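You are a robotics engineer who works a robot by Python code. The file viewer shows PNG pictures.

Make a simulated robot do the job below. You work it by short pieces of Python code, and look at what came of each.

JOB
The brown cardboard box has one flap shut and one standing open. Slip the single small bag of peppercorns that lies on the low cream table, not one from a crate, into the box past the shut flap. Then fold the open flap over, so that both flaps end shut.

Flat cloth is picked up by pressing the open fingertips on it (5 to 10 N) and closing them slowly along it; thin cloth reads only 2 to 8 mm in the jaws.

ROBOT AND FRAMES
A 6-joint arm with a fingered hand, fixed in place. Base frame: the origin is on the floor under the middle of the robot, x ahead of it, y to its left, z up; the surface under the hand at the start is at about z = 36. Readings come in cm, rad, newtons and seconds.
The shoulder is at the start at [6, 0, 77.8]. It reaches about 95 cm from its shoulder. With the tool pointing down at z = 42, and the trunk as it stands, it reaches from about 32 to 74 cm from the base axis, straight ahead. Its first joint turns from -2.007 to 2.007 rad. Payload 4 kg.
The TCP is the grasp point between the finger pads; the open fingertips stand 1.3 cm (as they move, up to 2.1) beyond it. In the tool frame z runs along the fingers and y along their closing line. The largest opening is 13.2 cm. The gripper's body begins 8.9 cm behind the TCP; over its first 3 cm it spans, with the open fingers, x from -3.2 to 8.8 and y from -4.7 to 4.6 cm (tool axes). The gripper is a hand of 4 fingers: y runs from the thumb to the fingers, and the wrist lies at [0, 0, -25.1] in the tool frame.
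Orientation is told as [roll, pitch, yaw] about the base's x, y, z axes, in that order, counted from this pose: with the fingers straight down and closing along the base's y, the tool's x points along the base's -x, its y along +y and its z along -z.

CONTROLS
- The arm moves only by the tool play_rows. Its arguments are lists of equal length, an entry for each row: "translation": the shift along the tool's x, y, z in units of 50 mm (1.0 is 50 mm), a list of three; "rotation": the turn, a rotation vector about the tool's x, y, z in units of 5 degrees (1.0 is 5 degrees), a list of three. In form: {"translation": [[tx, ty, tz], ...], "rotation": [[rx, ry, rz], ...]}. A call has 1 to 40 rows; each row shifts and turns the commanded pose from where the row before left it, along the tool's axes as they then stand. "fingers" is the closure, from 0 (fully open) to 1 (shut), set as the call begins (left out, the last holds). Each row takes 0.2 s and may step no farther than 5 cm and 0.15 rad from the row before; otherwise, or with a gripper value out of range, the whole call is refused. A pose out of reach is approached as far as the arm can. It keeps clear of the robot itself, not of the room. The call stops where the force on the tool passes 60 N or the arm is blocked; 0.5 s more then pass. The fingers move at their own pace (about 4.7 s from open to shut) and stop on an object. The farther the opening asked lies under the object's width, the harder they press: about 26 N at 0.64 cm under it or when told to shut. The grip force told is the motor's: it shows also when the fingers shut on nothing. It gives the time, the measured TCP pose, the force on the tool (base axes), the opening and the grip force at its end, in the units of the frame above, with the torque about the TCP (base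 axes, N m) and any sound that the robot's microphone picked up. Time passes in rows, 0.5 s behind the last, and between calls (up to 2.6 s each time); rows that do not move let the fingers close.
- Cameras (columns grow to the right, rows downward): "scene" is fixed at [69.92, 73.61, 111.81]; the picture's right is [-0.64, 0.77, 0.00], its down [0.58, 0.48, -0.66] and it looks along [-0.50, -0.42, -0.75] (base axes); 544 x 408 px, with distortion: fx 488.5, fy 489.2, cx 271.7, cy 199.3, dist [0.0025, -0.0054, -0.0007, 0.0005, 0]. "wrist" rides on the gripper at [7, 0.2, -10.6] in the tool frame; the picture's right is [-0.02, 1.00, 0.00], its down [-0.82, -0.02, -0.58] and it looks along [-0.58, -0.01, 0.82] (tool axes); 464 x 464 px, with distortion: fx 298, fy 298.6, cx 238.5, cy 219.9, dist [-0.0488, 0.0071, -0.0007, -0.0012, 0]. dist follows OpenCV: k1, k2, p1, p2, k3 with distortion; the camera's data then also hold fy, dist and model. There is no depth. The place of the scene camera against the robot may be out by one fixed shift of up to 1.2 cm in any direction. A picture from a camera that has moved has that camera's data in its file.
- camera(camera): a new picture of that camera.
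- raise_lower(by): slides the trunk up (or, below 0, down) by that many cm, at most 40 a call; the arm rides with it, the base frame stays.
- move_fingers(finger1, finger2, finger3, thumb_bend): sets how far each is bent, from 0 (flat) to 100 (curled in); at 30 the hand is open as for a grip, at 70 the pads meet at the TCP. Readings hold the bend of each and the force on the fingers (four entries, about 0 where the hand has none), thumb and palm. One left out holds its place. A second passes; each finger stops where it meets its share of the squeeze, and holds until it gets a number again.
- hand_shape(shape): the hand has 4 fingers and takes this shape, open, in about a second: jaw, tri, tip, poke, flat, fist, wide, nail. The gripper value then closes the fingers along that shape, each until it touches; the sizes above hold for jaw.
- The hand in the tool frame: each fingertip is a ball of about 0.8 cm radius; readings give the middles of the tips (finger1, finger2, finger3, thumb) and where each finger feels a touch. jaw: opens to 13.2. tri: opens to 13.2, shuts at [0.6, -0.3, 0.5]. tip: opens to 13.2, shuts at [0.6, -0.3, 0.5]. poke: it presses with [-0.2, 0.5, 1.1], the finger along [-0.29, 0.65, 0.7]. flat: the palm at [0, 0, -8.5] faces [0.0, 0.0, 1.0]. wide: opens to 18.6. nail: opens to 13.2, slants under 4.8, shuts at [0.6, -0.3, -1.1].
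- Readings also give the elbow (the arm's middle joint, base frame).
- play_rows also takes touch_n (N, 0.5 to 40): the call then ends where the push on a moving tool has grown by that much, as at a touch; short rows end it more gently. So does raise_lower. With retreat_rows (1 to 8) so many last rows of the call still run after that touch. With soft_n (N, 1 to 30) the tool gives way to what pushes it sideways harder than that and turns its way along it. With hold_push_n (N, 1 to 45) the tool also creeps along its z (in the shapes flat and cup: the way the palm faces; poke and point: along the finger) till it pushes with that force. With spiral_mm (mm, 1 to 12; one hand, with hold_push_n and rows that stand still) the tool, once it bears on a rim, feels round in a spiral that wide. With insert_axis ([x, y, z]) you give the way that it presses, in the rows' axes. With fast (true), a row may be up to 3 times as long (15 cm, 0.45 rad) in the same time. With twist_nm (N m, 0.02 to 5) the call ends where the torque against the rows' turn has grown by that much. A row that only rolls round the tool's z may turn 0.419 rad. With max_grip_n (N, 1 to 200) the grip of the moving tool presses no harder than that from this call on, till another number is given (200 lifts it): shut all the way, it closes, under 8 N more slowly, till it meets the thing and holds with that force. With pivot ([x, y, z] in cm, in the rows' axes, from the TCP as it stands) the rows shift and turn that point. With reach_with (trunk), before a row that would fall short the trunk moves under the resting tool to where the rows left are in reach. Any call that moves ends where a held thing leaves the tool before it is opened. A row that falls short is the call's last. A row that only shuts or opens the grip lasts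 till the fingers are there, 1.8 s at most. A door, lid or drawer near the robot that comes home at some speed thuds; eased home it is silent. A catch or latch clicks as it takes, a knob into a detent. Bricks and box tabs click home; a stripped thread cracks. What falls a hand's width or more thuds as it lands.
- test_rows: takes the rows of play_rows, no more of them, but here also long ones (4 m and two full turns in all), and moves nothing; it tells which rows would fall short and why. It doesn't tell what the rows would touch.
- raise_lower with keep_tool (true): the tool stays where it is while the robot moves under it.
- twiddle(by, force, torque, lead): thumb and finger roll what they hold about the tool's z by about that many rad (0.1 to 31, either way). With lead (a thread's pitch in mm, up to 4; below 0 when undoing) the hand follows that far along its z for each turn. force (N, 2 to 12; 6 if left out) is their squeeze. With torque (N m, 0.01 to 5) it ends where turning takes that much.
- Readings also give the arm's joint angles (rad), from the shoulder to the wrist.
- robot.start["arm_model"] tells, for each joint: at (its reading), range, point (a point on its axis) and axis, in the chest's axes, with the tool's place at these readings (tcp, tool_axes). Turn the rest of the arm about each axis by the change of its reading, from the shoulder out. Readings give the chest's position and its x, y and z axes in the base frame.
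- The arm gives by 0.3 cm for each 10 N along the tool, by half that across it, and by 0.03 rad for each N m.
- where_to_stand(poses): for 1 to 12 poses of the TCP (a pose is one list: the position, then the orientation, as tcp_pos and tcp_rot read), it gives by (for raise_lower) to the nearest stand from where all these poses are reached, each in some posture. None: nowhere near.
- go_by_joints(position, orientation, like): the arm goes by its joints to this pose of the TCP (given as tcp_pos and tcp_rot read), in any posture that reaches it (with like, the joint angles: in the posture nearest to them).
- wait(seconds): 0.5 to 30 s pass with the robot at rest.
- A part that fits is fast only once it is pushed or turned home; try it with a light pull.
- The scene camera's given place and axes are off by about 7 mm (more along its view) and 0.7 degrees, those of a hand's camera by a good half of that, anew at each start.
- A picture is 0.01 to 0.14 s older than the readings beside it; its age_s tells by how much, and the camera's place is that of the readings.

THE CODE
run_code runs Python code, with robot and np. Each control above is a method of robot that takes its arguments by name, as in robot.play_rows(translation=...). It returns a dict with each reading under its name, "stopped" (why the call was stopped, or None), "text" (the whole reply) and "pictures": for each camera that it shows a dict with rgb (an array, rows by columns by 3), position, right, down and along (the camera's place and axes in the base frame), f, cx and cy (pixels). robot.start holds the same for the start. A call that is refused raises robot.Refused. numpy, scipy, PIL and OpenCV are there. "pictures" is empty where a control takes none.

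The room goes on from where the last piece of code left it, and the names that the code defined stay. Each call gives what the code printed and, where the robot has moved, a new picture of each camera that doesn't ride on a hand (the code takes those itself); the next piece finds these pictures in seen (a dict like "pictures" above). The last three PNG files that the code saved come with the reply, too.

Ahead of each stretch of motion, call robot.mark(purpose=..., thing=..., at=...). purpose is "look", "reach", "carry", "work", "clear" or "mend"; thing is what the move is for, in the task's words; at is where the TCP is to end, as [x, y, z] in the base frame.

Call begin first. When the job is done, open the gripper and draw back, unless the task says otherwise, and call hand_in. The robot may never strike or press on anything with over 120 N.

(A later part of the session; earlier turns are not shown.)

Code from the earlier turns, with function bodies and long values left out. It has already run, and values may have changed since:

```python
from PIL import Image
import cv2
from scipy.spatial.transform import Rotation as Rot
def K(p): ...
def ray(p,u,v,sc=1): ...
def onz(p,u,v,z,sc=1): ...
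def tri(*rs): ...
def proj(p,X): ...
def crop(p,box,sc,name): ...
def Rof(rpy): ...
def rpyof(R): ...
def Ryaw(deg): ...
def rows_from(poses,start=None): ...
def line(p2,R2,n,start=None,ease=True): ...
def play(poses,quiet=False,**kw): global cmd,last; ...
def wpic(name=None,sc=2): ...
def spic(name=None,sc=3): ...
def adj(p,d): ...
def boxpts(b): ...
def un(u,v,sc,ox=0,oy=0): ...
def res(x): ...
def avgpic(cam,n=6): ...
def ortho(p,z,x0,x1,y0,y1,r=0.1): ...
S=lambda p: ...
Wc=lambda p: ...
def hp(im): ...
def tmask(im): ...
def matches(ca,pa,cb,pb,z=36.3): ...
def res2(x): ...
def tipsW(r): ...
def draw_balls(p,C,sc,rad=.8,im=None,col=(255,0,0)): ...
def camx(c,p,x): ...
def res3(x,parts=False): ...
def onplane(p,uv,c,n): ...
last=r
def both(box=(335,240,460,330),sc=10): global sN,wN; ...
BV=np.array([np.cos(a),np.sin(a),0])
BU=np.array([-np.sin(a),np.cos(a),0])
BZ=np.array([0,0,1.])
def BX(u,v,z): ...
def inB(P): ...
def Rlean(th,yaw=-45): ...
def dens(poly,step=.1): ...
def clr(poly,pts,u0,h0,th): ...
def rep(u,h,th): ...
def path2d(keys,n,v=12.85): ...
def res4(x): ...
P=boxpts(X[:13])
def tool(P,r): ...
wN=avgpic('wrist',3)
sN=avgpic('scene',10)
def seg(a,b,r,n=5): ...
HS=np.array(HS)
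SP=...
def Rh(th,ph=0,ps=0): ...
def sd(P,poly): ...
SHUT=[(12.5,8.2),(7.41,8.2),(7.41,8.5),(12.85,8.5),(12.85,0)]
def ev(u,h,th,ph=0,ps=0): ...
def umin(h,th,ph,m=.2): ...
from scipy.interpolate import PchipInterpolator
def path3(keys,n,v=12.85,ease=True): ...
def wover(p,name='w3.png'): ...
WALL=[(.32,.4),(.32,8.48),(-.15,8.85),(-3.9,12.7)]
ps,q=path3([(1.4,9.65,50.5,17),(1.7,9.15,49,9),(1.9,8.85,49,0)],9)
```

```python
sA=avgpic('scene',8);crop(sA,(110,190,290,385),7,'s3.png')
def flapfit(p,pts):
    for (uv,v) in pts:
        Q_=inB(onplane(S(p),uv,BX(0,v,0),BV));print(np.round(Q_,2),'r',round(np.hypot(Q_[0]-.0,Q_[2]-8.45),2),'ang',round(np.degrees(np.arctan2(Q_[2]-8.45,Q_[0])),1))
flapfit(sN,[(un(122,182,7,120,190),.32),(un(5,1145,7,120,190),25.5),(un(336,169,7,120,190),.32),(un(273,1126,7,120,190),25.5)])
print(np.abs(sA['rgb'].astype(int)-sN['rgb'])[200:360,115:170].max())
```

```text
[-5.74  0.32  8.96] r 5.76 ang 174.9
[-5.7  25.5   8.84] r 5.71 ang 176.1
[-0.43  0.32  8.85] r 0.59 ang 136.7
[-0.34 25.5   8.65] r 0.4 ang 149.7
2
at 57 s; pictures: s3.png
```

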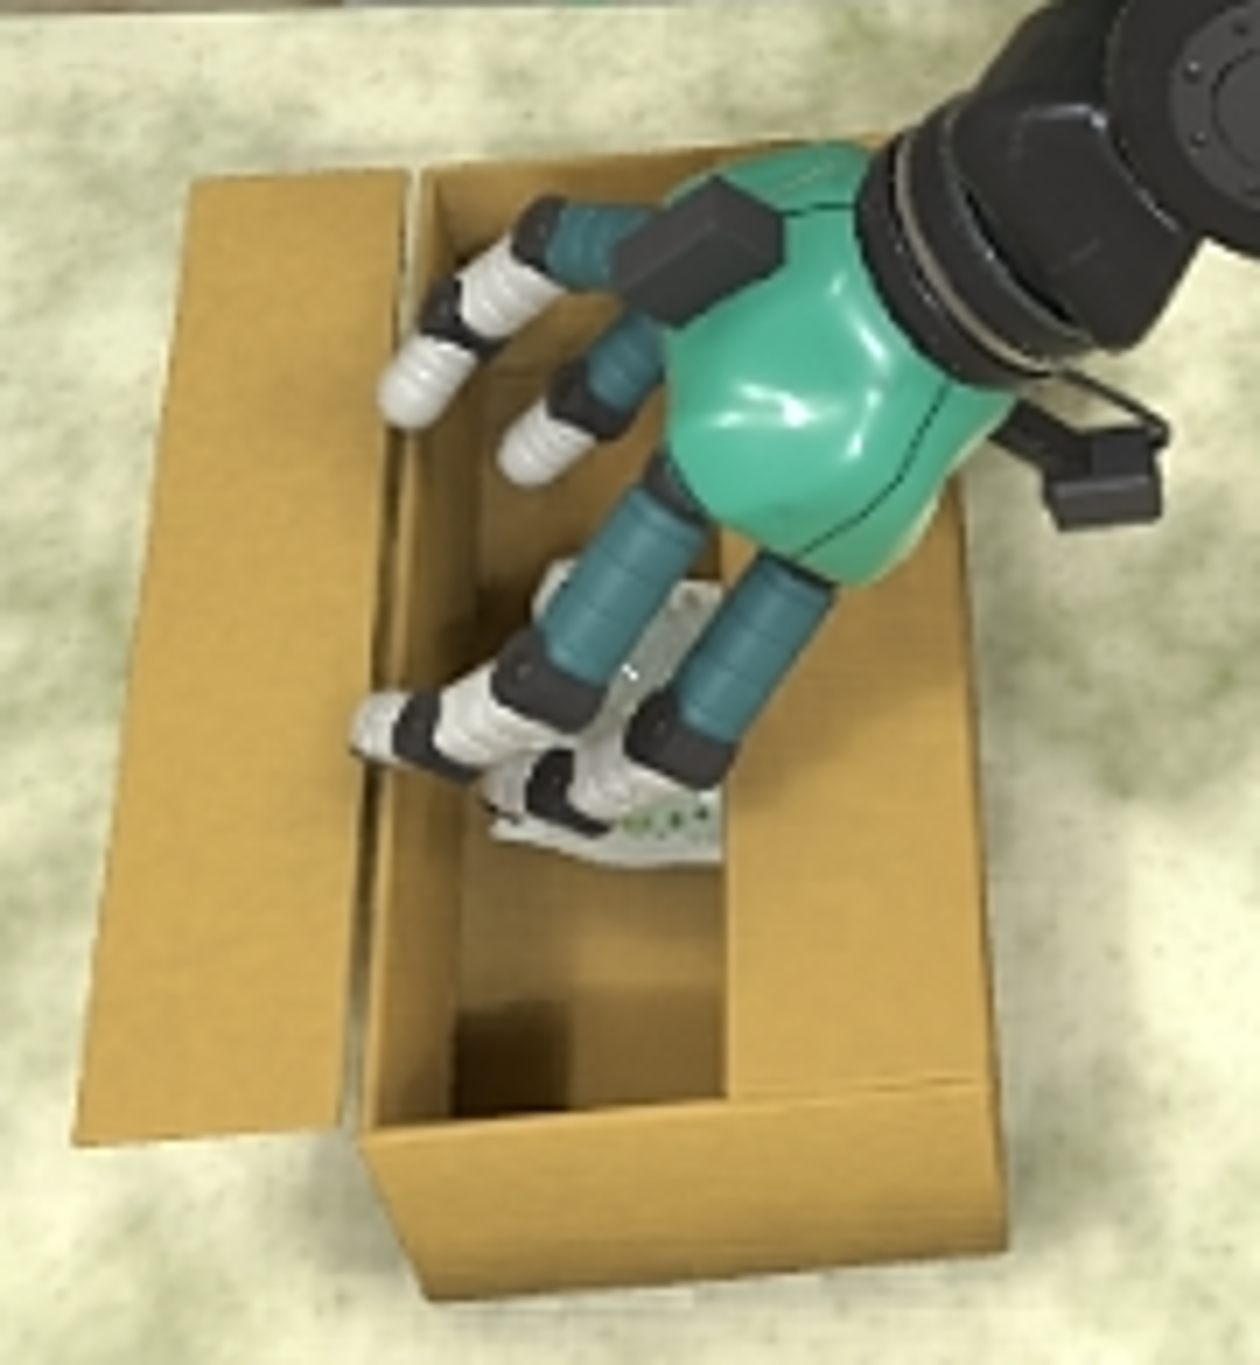

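```python
WALL=[(.32,.4),(.32,8.48),(-.3,8.85),(-5.75,8.95)]
robot.mark(purpose='clear',thing='small bag of peppercorns',at=BX(-4,12.85,12.8).tolist())
ps,q=path3([(1.9,8.85,49,0),(1.5,11.6,36,0),(-4,12.8,-3,0)],12)
print(np.min([ev(*k) for k in q],0))
play(ps)
both((110,170,290,385),6);wover(wN)
```

```text
[ 0.959  1.49  -1.613]
t: 59.8
tcp_pos: [51.56, 29.92, 48.92]
tcp_rot: [0.002, 0.055, -0.788]
force: [-0.2, 0.4, -1.0]
torque: [0.04, 0.02, 0.0]
grip_width: 7.29
grasp_force: 0.0
shape: jaw
bend: [48.0, 48.0, 48.0, 48.0]
finger forces: [0.0, 0.1, 0.0, 0.1, 0.0, 0.1]
fingertips: [[1.85, 4.35, 0.45], [-1.75, 4.41, 0.54], [-1.83, -4.43, 0.47], [1.81, -4.44, 0.51]]
joint angles: [-0.555, 0.979, 0.0, 1.546, 0.093, 0.63, -0.302]
elbow: [35.36, 18.28, 96.29]
joints allow a turn about the tool's z of: [3.316, -2.618]
trunk travel left (down, up): [-48.5, 50.5]
chest position: [-0.06, -0.02, 77.67]
chest axes: [[1.0, 0.0, 0.0001], [0.0, 1.0, 0.0], [-0.0001, 0.0, 1.0]]
at 60 s; pictures: scene, s3.png, w3.png
```

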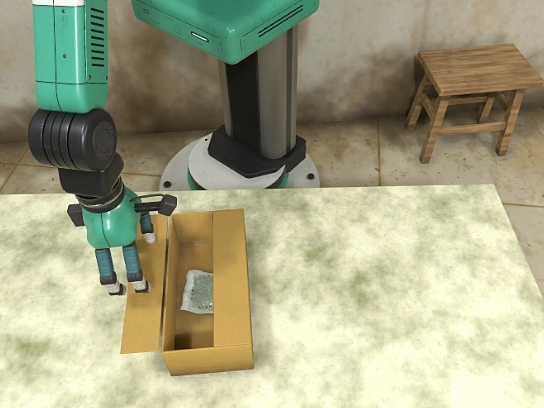

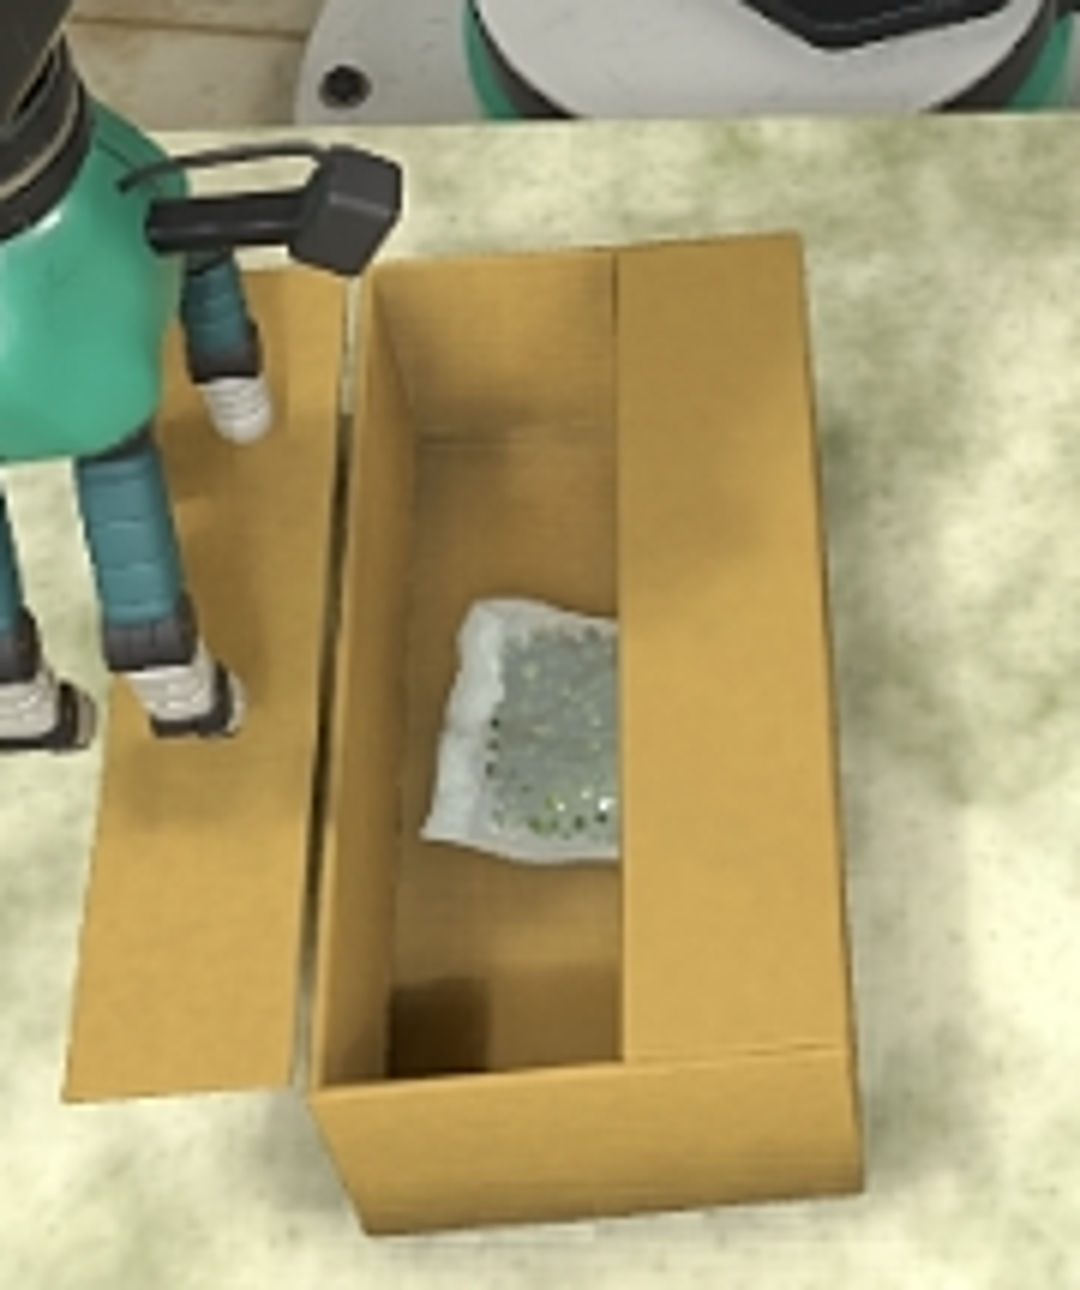

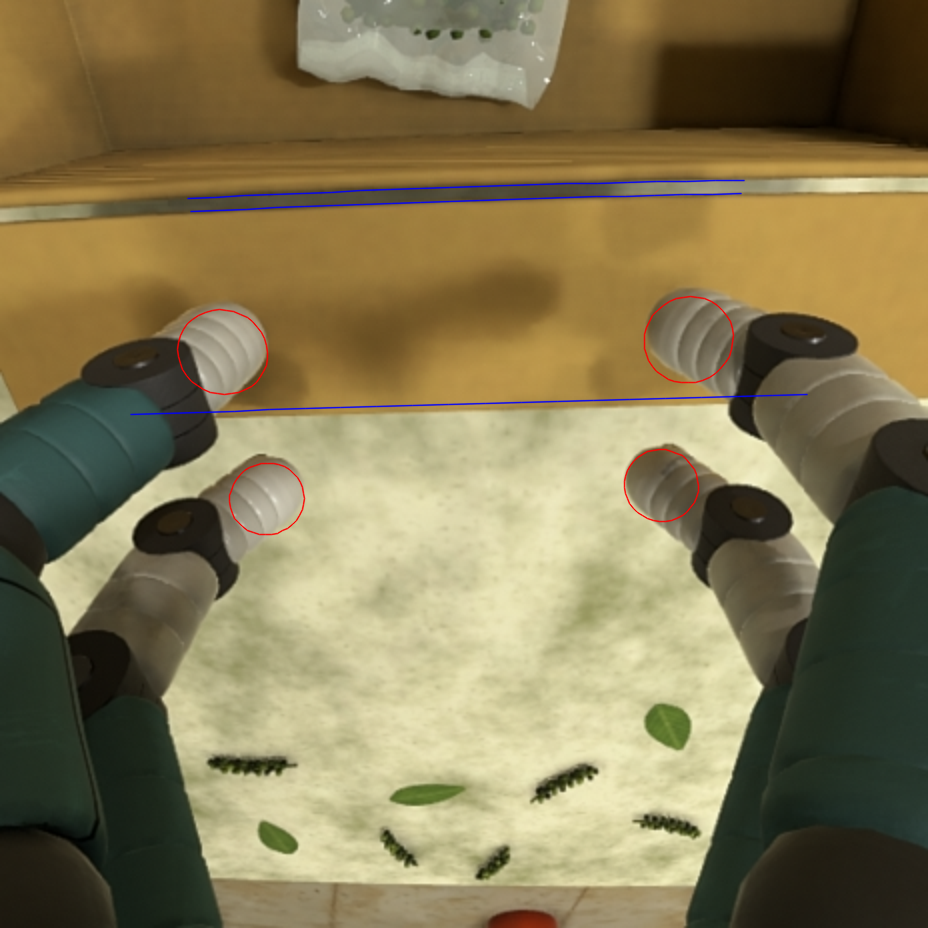

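```python
def fromB(bu,bh,th):
    c,s_=np.cos(np.radians(th)),np.sin(np.radians(th))
    return (bu-(1.83*c-.48*s_),bh+(1.83*s_+.48*c),th,0)
def pol(r,b): return (r*np.cos(np.radians(b)),8.55+r*np.sin(np.radians(b)))
psA,qA=path3([(-4,12.8,-3,0),fromB(-7.3,11.0,-26),fromB(-7.7,8.2,-41),fromB(-5.2,6.6,-48)],14)
print(np.min([ev(*k) for k in qA],0))
be=np.linspace(200.5,15,33)[1:]
rr_=np.interp(be,[15,90,142,200.5],[4.4,4.5,4.7,5.55]);th_=np.interp(be,[15,55,100,142,200.5],[10,-5,-22,-38,-48])
qF=[fromB(*pol(r,b),t) for r,b,t in zip(rr_,be,th_)]
psF=[(BX(u,12.85,h),Rh(t)) for u,h,t,_ in qF]
T,Q=rows_from(psA+psF[1::2]);t=robot.test_rows(translation=T,rotation=Q)['text'];print(t)
if t.startswith('every row'):
    robot.mark(purpose='reach',thing='open flap',at=psA[-1][0].tolist())
    play(psA,quiet=True);print(last['stopped'],last['force'],inB(tipsW(last)[0]))
    sB=spic();crop(sB,(60,170,290,385),4,'sB.png')
    robot.mark(purpose='work',thing='open flap',at=psF[-1][0].tolist())
    play(psF,touch_n=5)
    both((100,170,290,385),6);wover(wN);print(inB(tipsW(last)[0]))
```

```text
[ 0.337 10.124  7.676]
every row is in reach
fingertips at the last pose, as now bent (base frame): [[48.9, 38.9, 45.8], [51.4, 36.4, 46.5], [45.2, 30.1, 46.5], [42.7, 32.6, 45.8]]
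None [0.9, -0.5, 0.1] [-5.213 17.105  6.869]
t: 69.9
tcp_pos: [46.99, 34.54, 46.62]
tcp_rot: [-0.002, -0.174, -0.785]
force: [0.8, -0.5, -0.2]
torque: [0.0, 0.03, 0.01]
grip_width: 7.29
grasp_force: 0.2
shape: jaw
bend: [48.0, 48.0, 48.0, 48.0]
finger forces: [0.0, 0.0, 0.0, 0.0, 0.0, 0.0]
fingertips: [[1.85, 4.35, 0.45], [-1.75, 4.41, 0.54], [-1.83, -4.43, 0.47], [1.81, -4.44, 0.51]]
joint angles: [-0.782, 1.011, 0.0, 1.599, -0.335, 0.559, 0.284]
elbow: [31.01, 24.68, 95.08]
joints allow a turn about the tool's z of: [2.618, -3.316]
trunk travel left (down, up): [-48.5, 50.5]
chest position: [-0.06, -0.02, 77.67]
chest axes: [[1.0, -0.0001, 0.0001], [0.0001, 1.0, 0.0], [-0.0001, 0.0, 1.0]]
[ 4.259 17.115  9.898]
at 70 s; pictures: scene, sB.png, s3.png, w3.png
```

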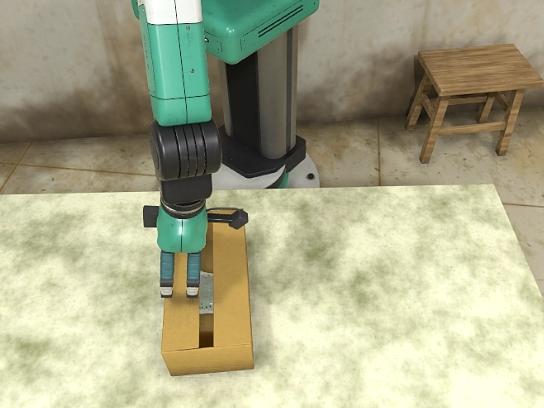

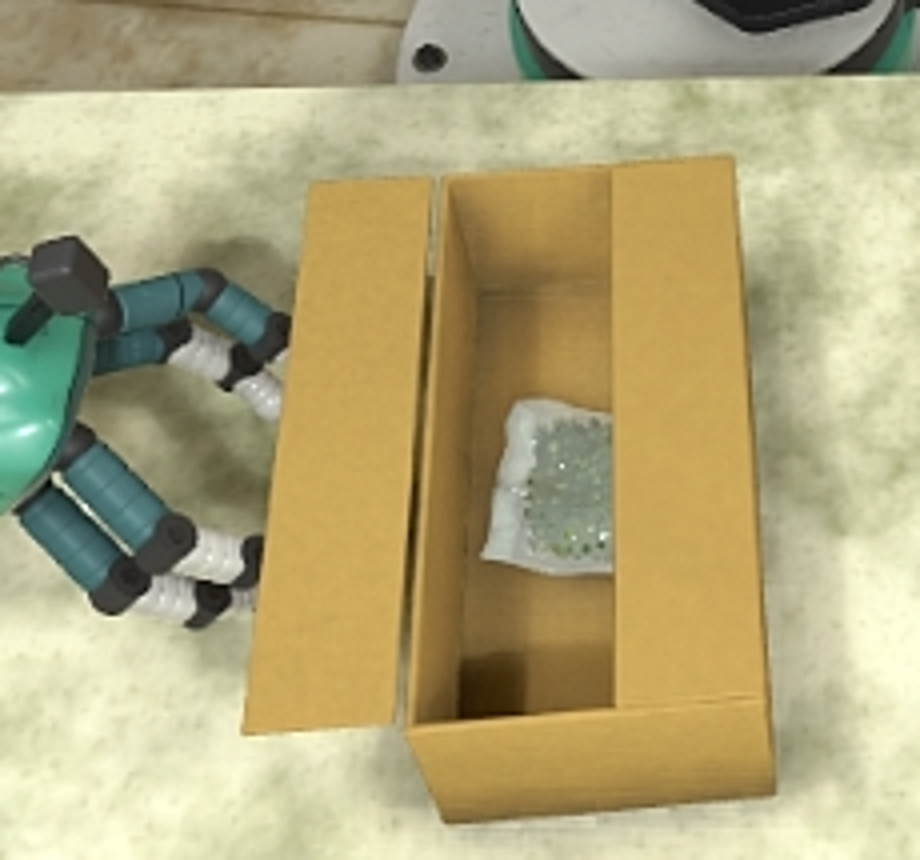

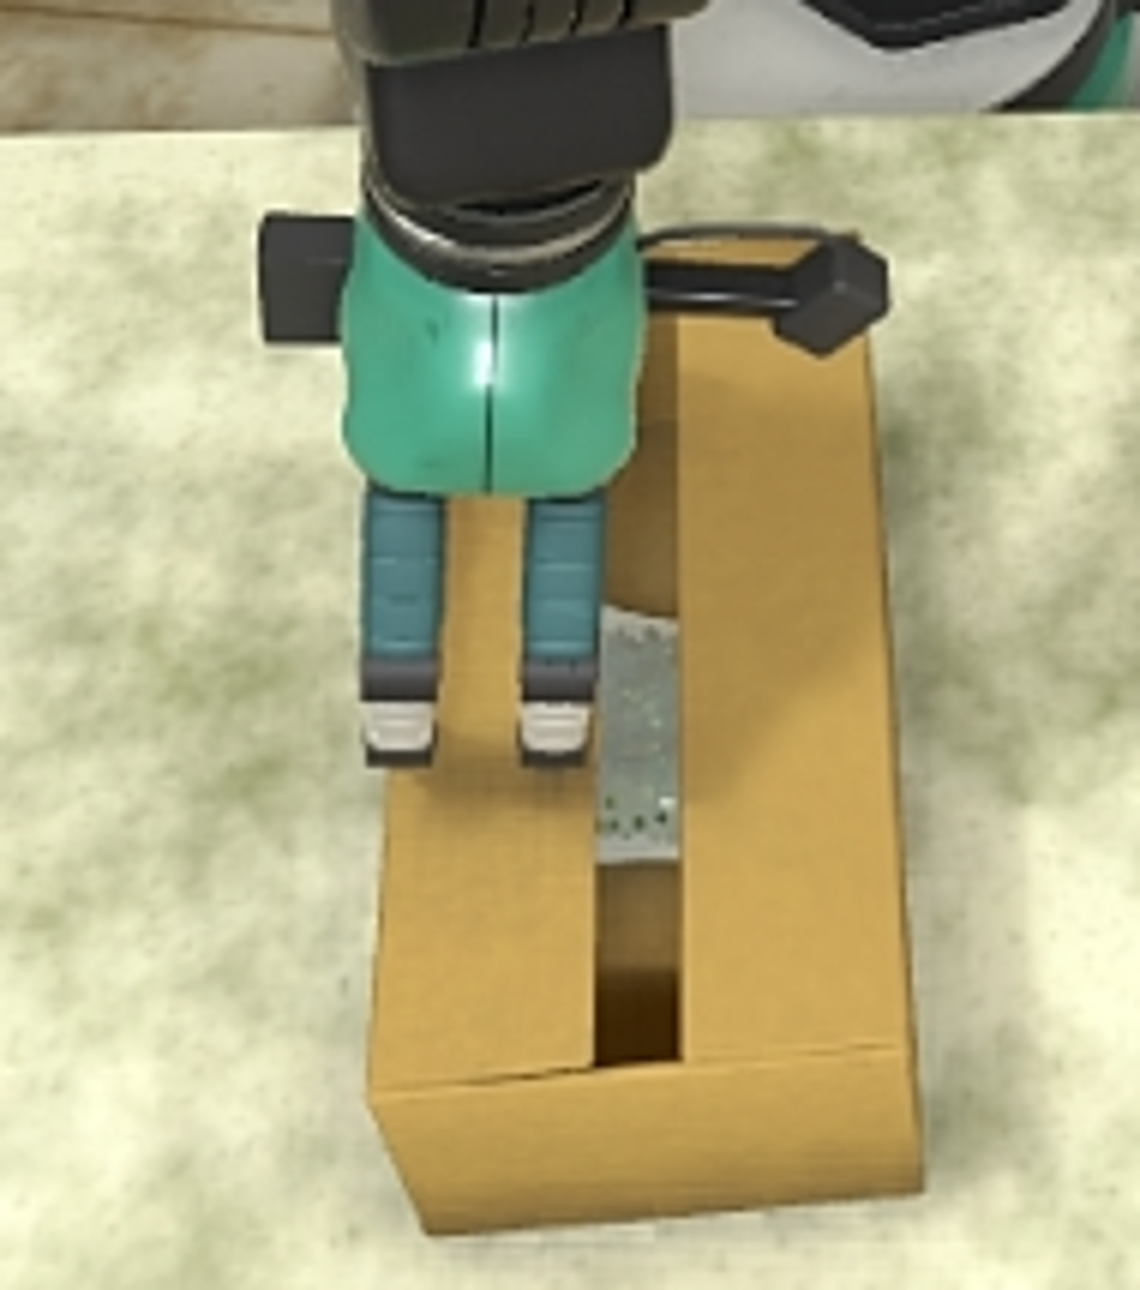

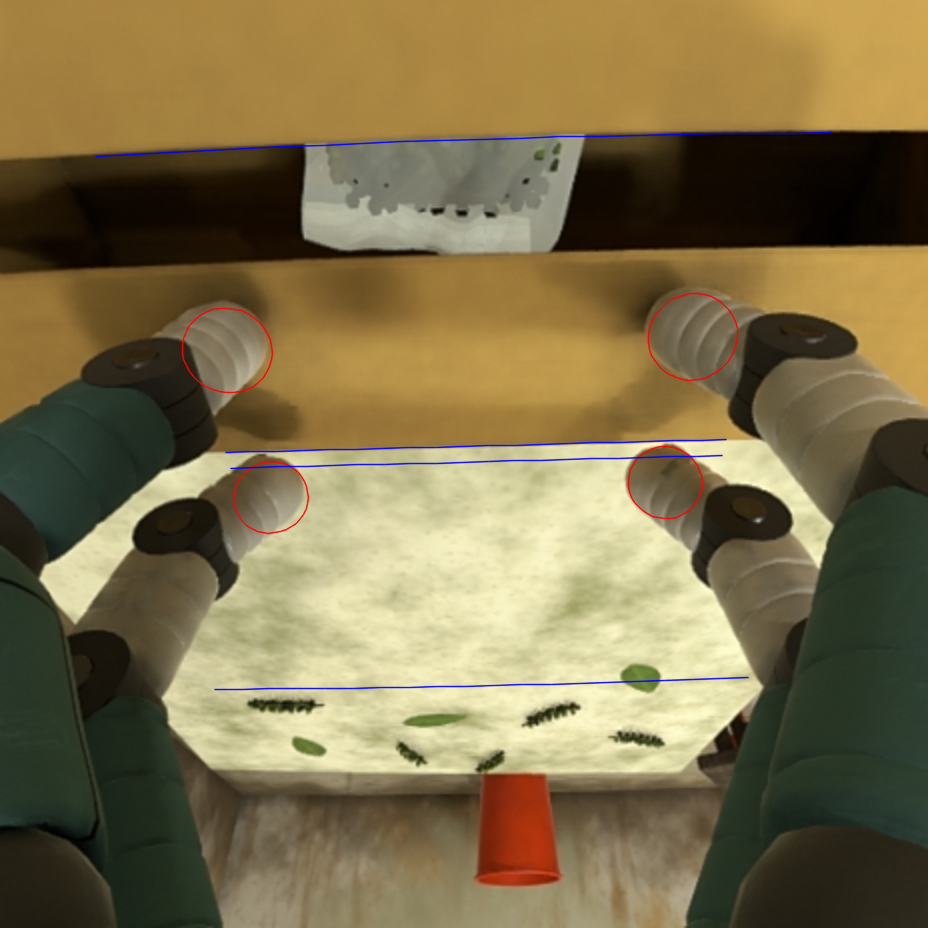

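```python
def edge_uh(sp,suv,wp,wuv):
    rs=[]
    for o,d in (ray(S(sp),*suv),ray(Wc(wp),*wuv)):
        o=inB(o);d=np.array([d@BU,d@BZ]);rs.append((o[[0,2]],d))
    t=np.linalg.solve(np.stack([rs[0][1],-rs[1][1]],1),rs[1][0]-rs[0][0]);return rs[0][0]+t[0]*rs[0][1]
print('folded',edge_uh(sN,un(597,790,6,100,170),wN,un(464,254,2)))
print('shut',edge_uh(sN,un(680,790,6,100,170),wN,un(464,138,2)))
flapfit(sN,[(un(594,1064,6,100,170),25.5),(un(683,1060,6,100,170),25.5)])
crop(avgpic('scene',8),(150,320,265,380),12,'s3.png')
```

```text
folded [5.282 8.441]
shut [7.39  8.365]
[ 5.34 25.5   8.67] r 5.34 ang 2.4
[ 7.43 25.5   8.47] r 7.43 ang 0.2
at 70 s; pictures: s3.png
```

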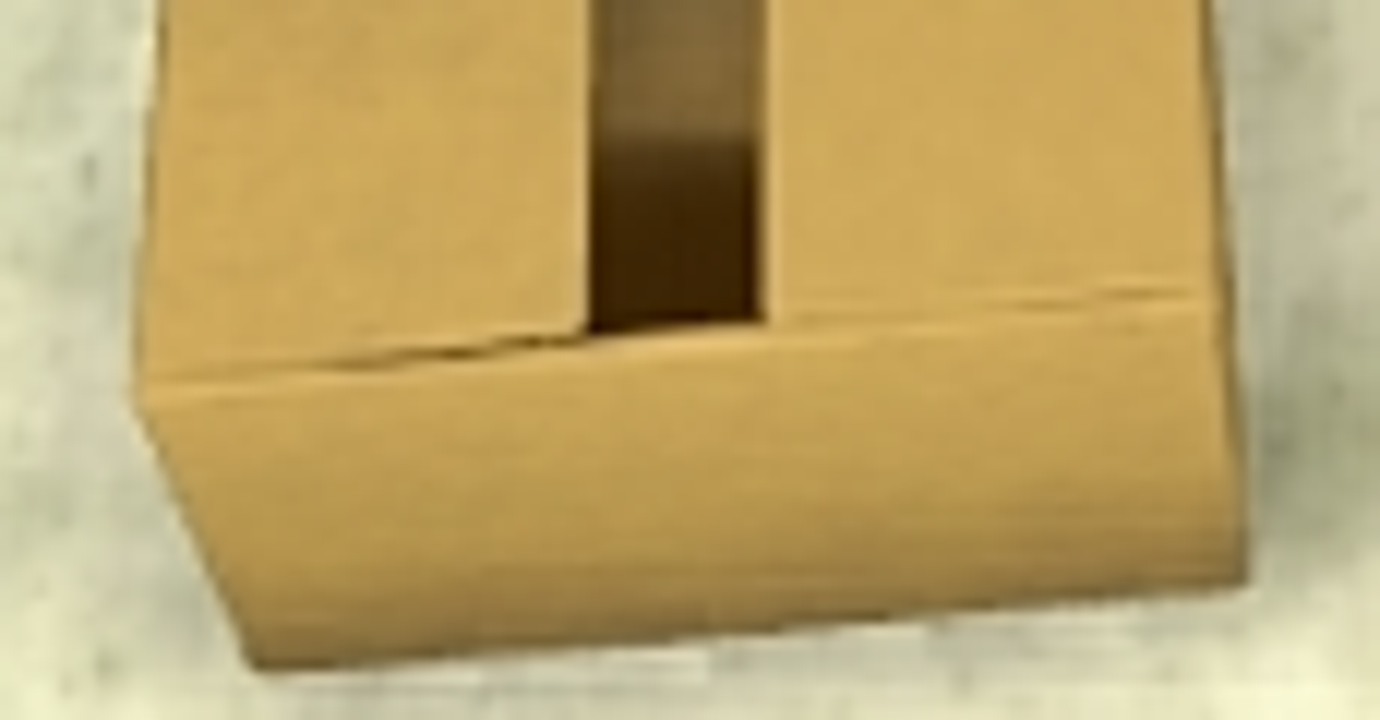

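```python
end=BX(2.0,3.0,29)
robot.mark(purpose='clear',thing='brown cardboard box',at=end.tolist())
play(line(end,Rh(0),9),fingers=0.0)
both((100,130,290,385),5)
print(np.round(inB(np.array(last['tcp_pos'])),1))
```

```text
t: 72.1
tcp_pos: [40.34, 27.26, 65.17]
tcp_rot: [0.006, 0.0, -0.781]
force: [-0.1, 0.9, 0.2]
torque: [0.01, 0.02, 0.0]
grip_width: 13.12
grasp_force: 0.1
shape: jaw
bend: [30.0, 30.0, 30.0, 30.0]
finger forces: [0.1, 0.1, 0.0, 0.0, 0.0, 0.0]
fingertips: [[1.78, 7.37, 0.51], [-1.8, 7.4, 0.53], [-1.75, -7.35, 0.56], [1.76, -7.4, 0.47]]
joint angles: [-0.67, 0.48, 0.0, 1.951, 0.0, 0.705, -0.12]
elbow: [22.8, 13.17, 110.78]
joints allow a turn about the tool's z of: [3.142, -2.793]
trunk travel left (down, up): [-48.5, 50.5]
chest position: [-0.06, -0.01, 77.67]
chest axes: [[1.0, 0.0, 0.0], [0.0, 1.0, -0.0001], [0.0, 0.0001, 1.0]]
[ 2.1  2.9 29.2]
at 72 s; pictures: scene, w3.png, s3.png
```

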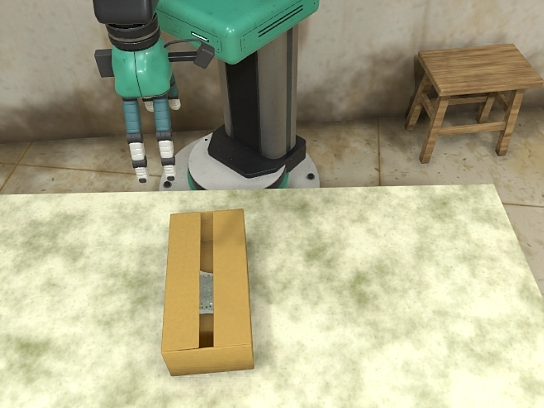

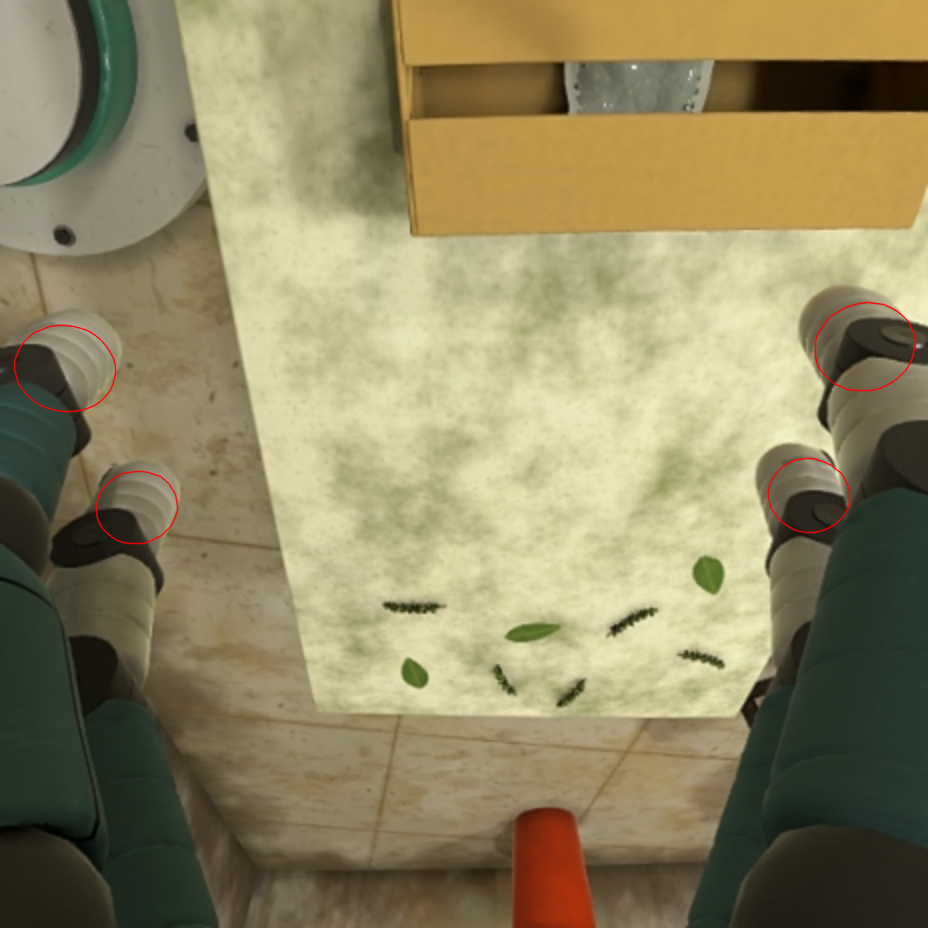

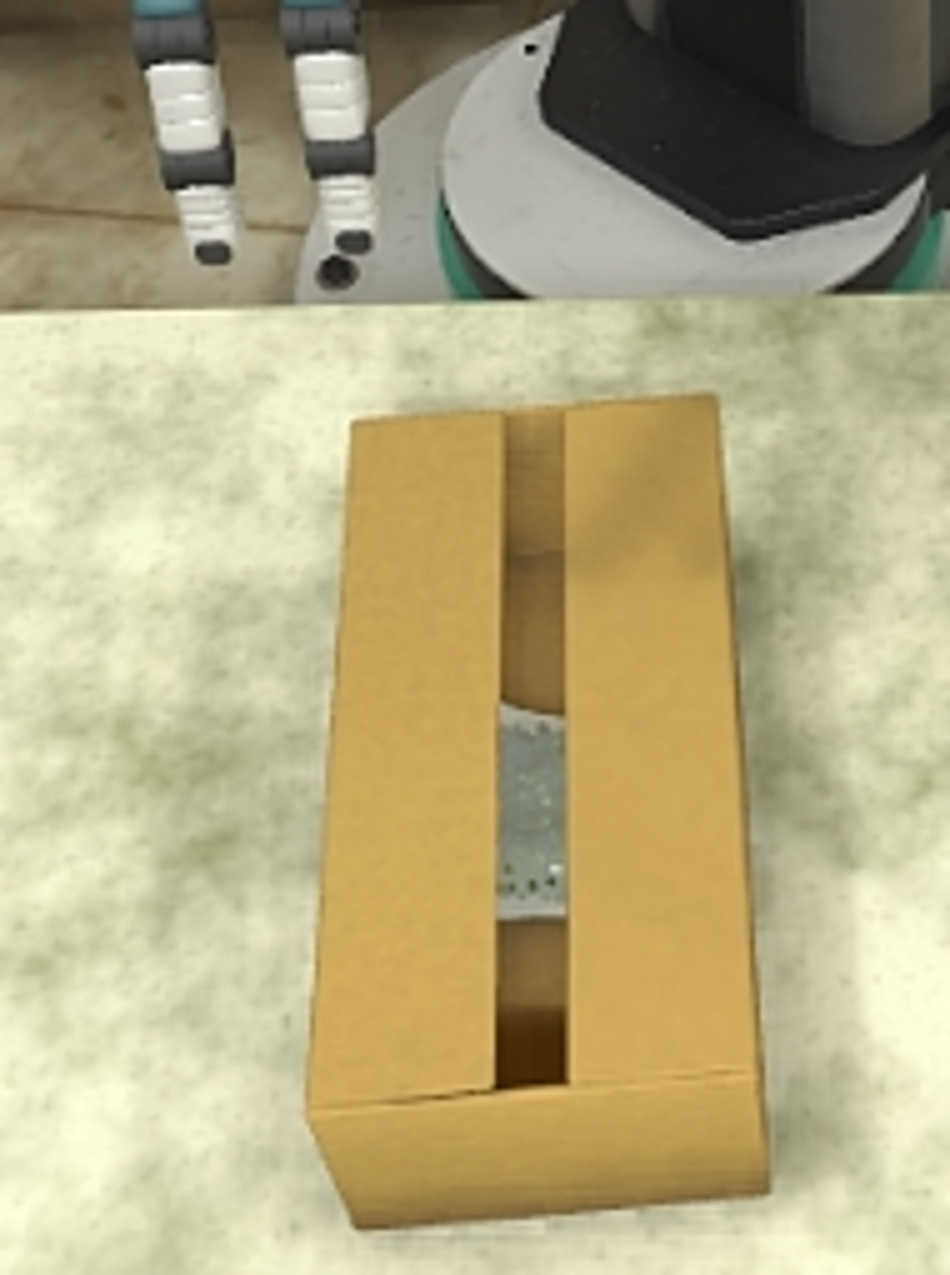

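```python
sF=avgpic('scene',8);crop(sF,(150,320,265,380),12,'s3.png')
print(np.abs(sF['rgb'].astype(int)-sN['rgb'])[205:380,155:260].max())
```

```text
2
at 72 s; pictures: s3.png
```

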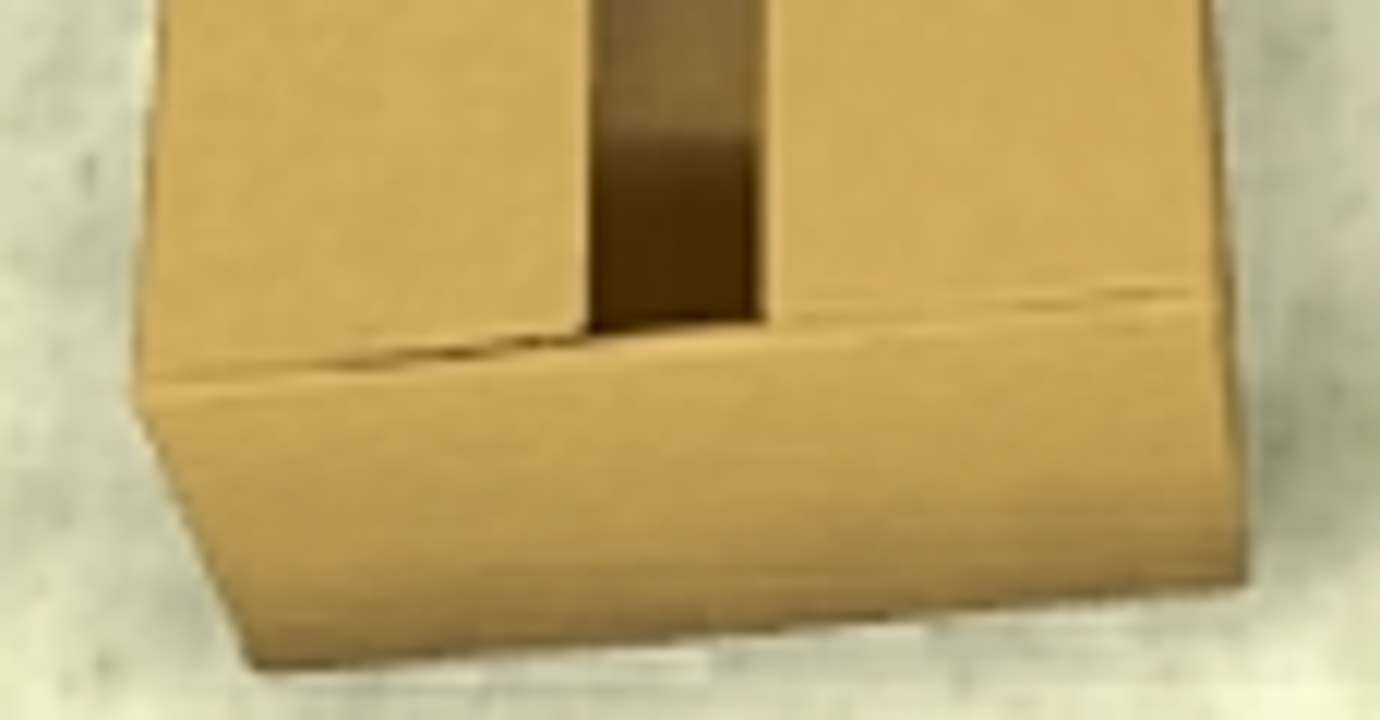

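Request:
hand_in()

```text
Handed in.
```

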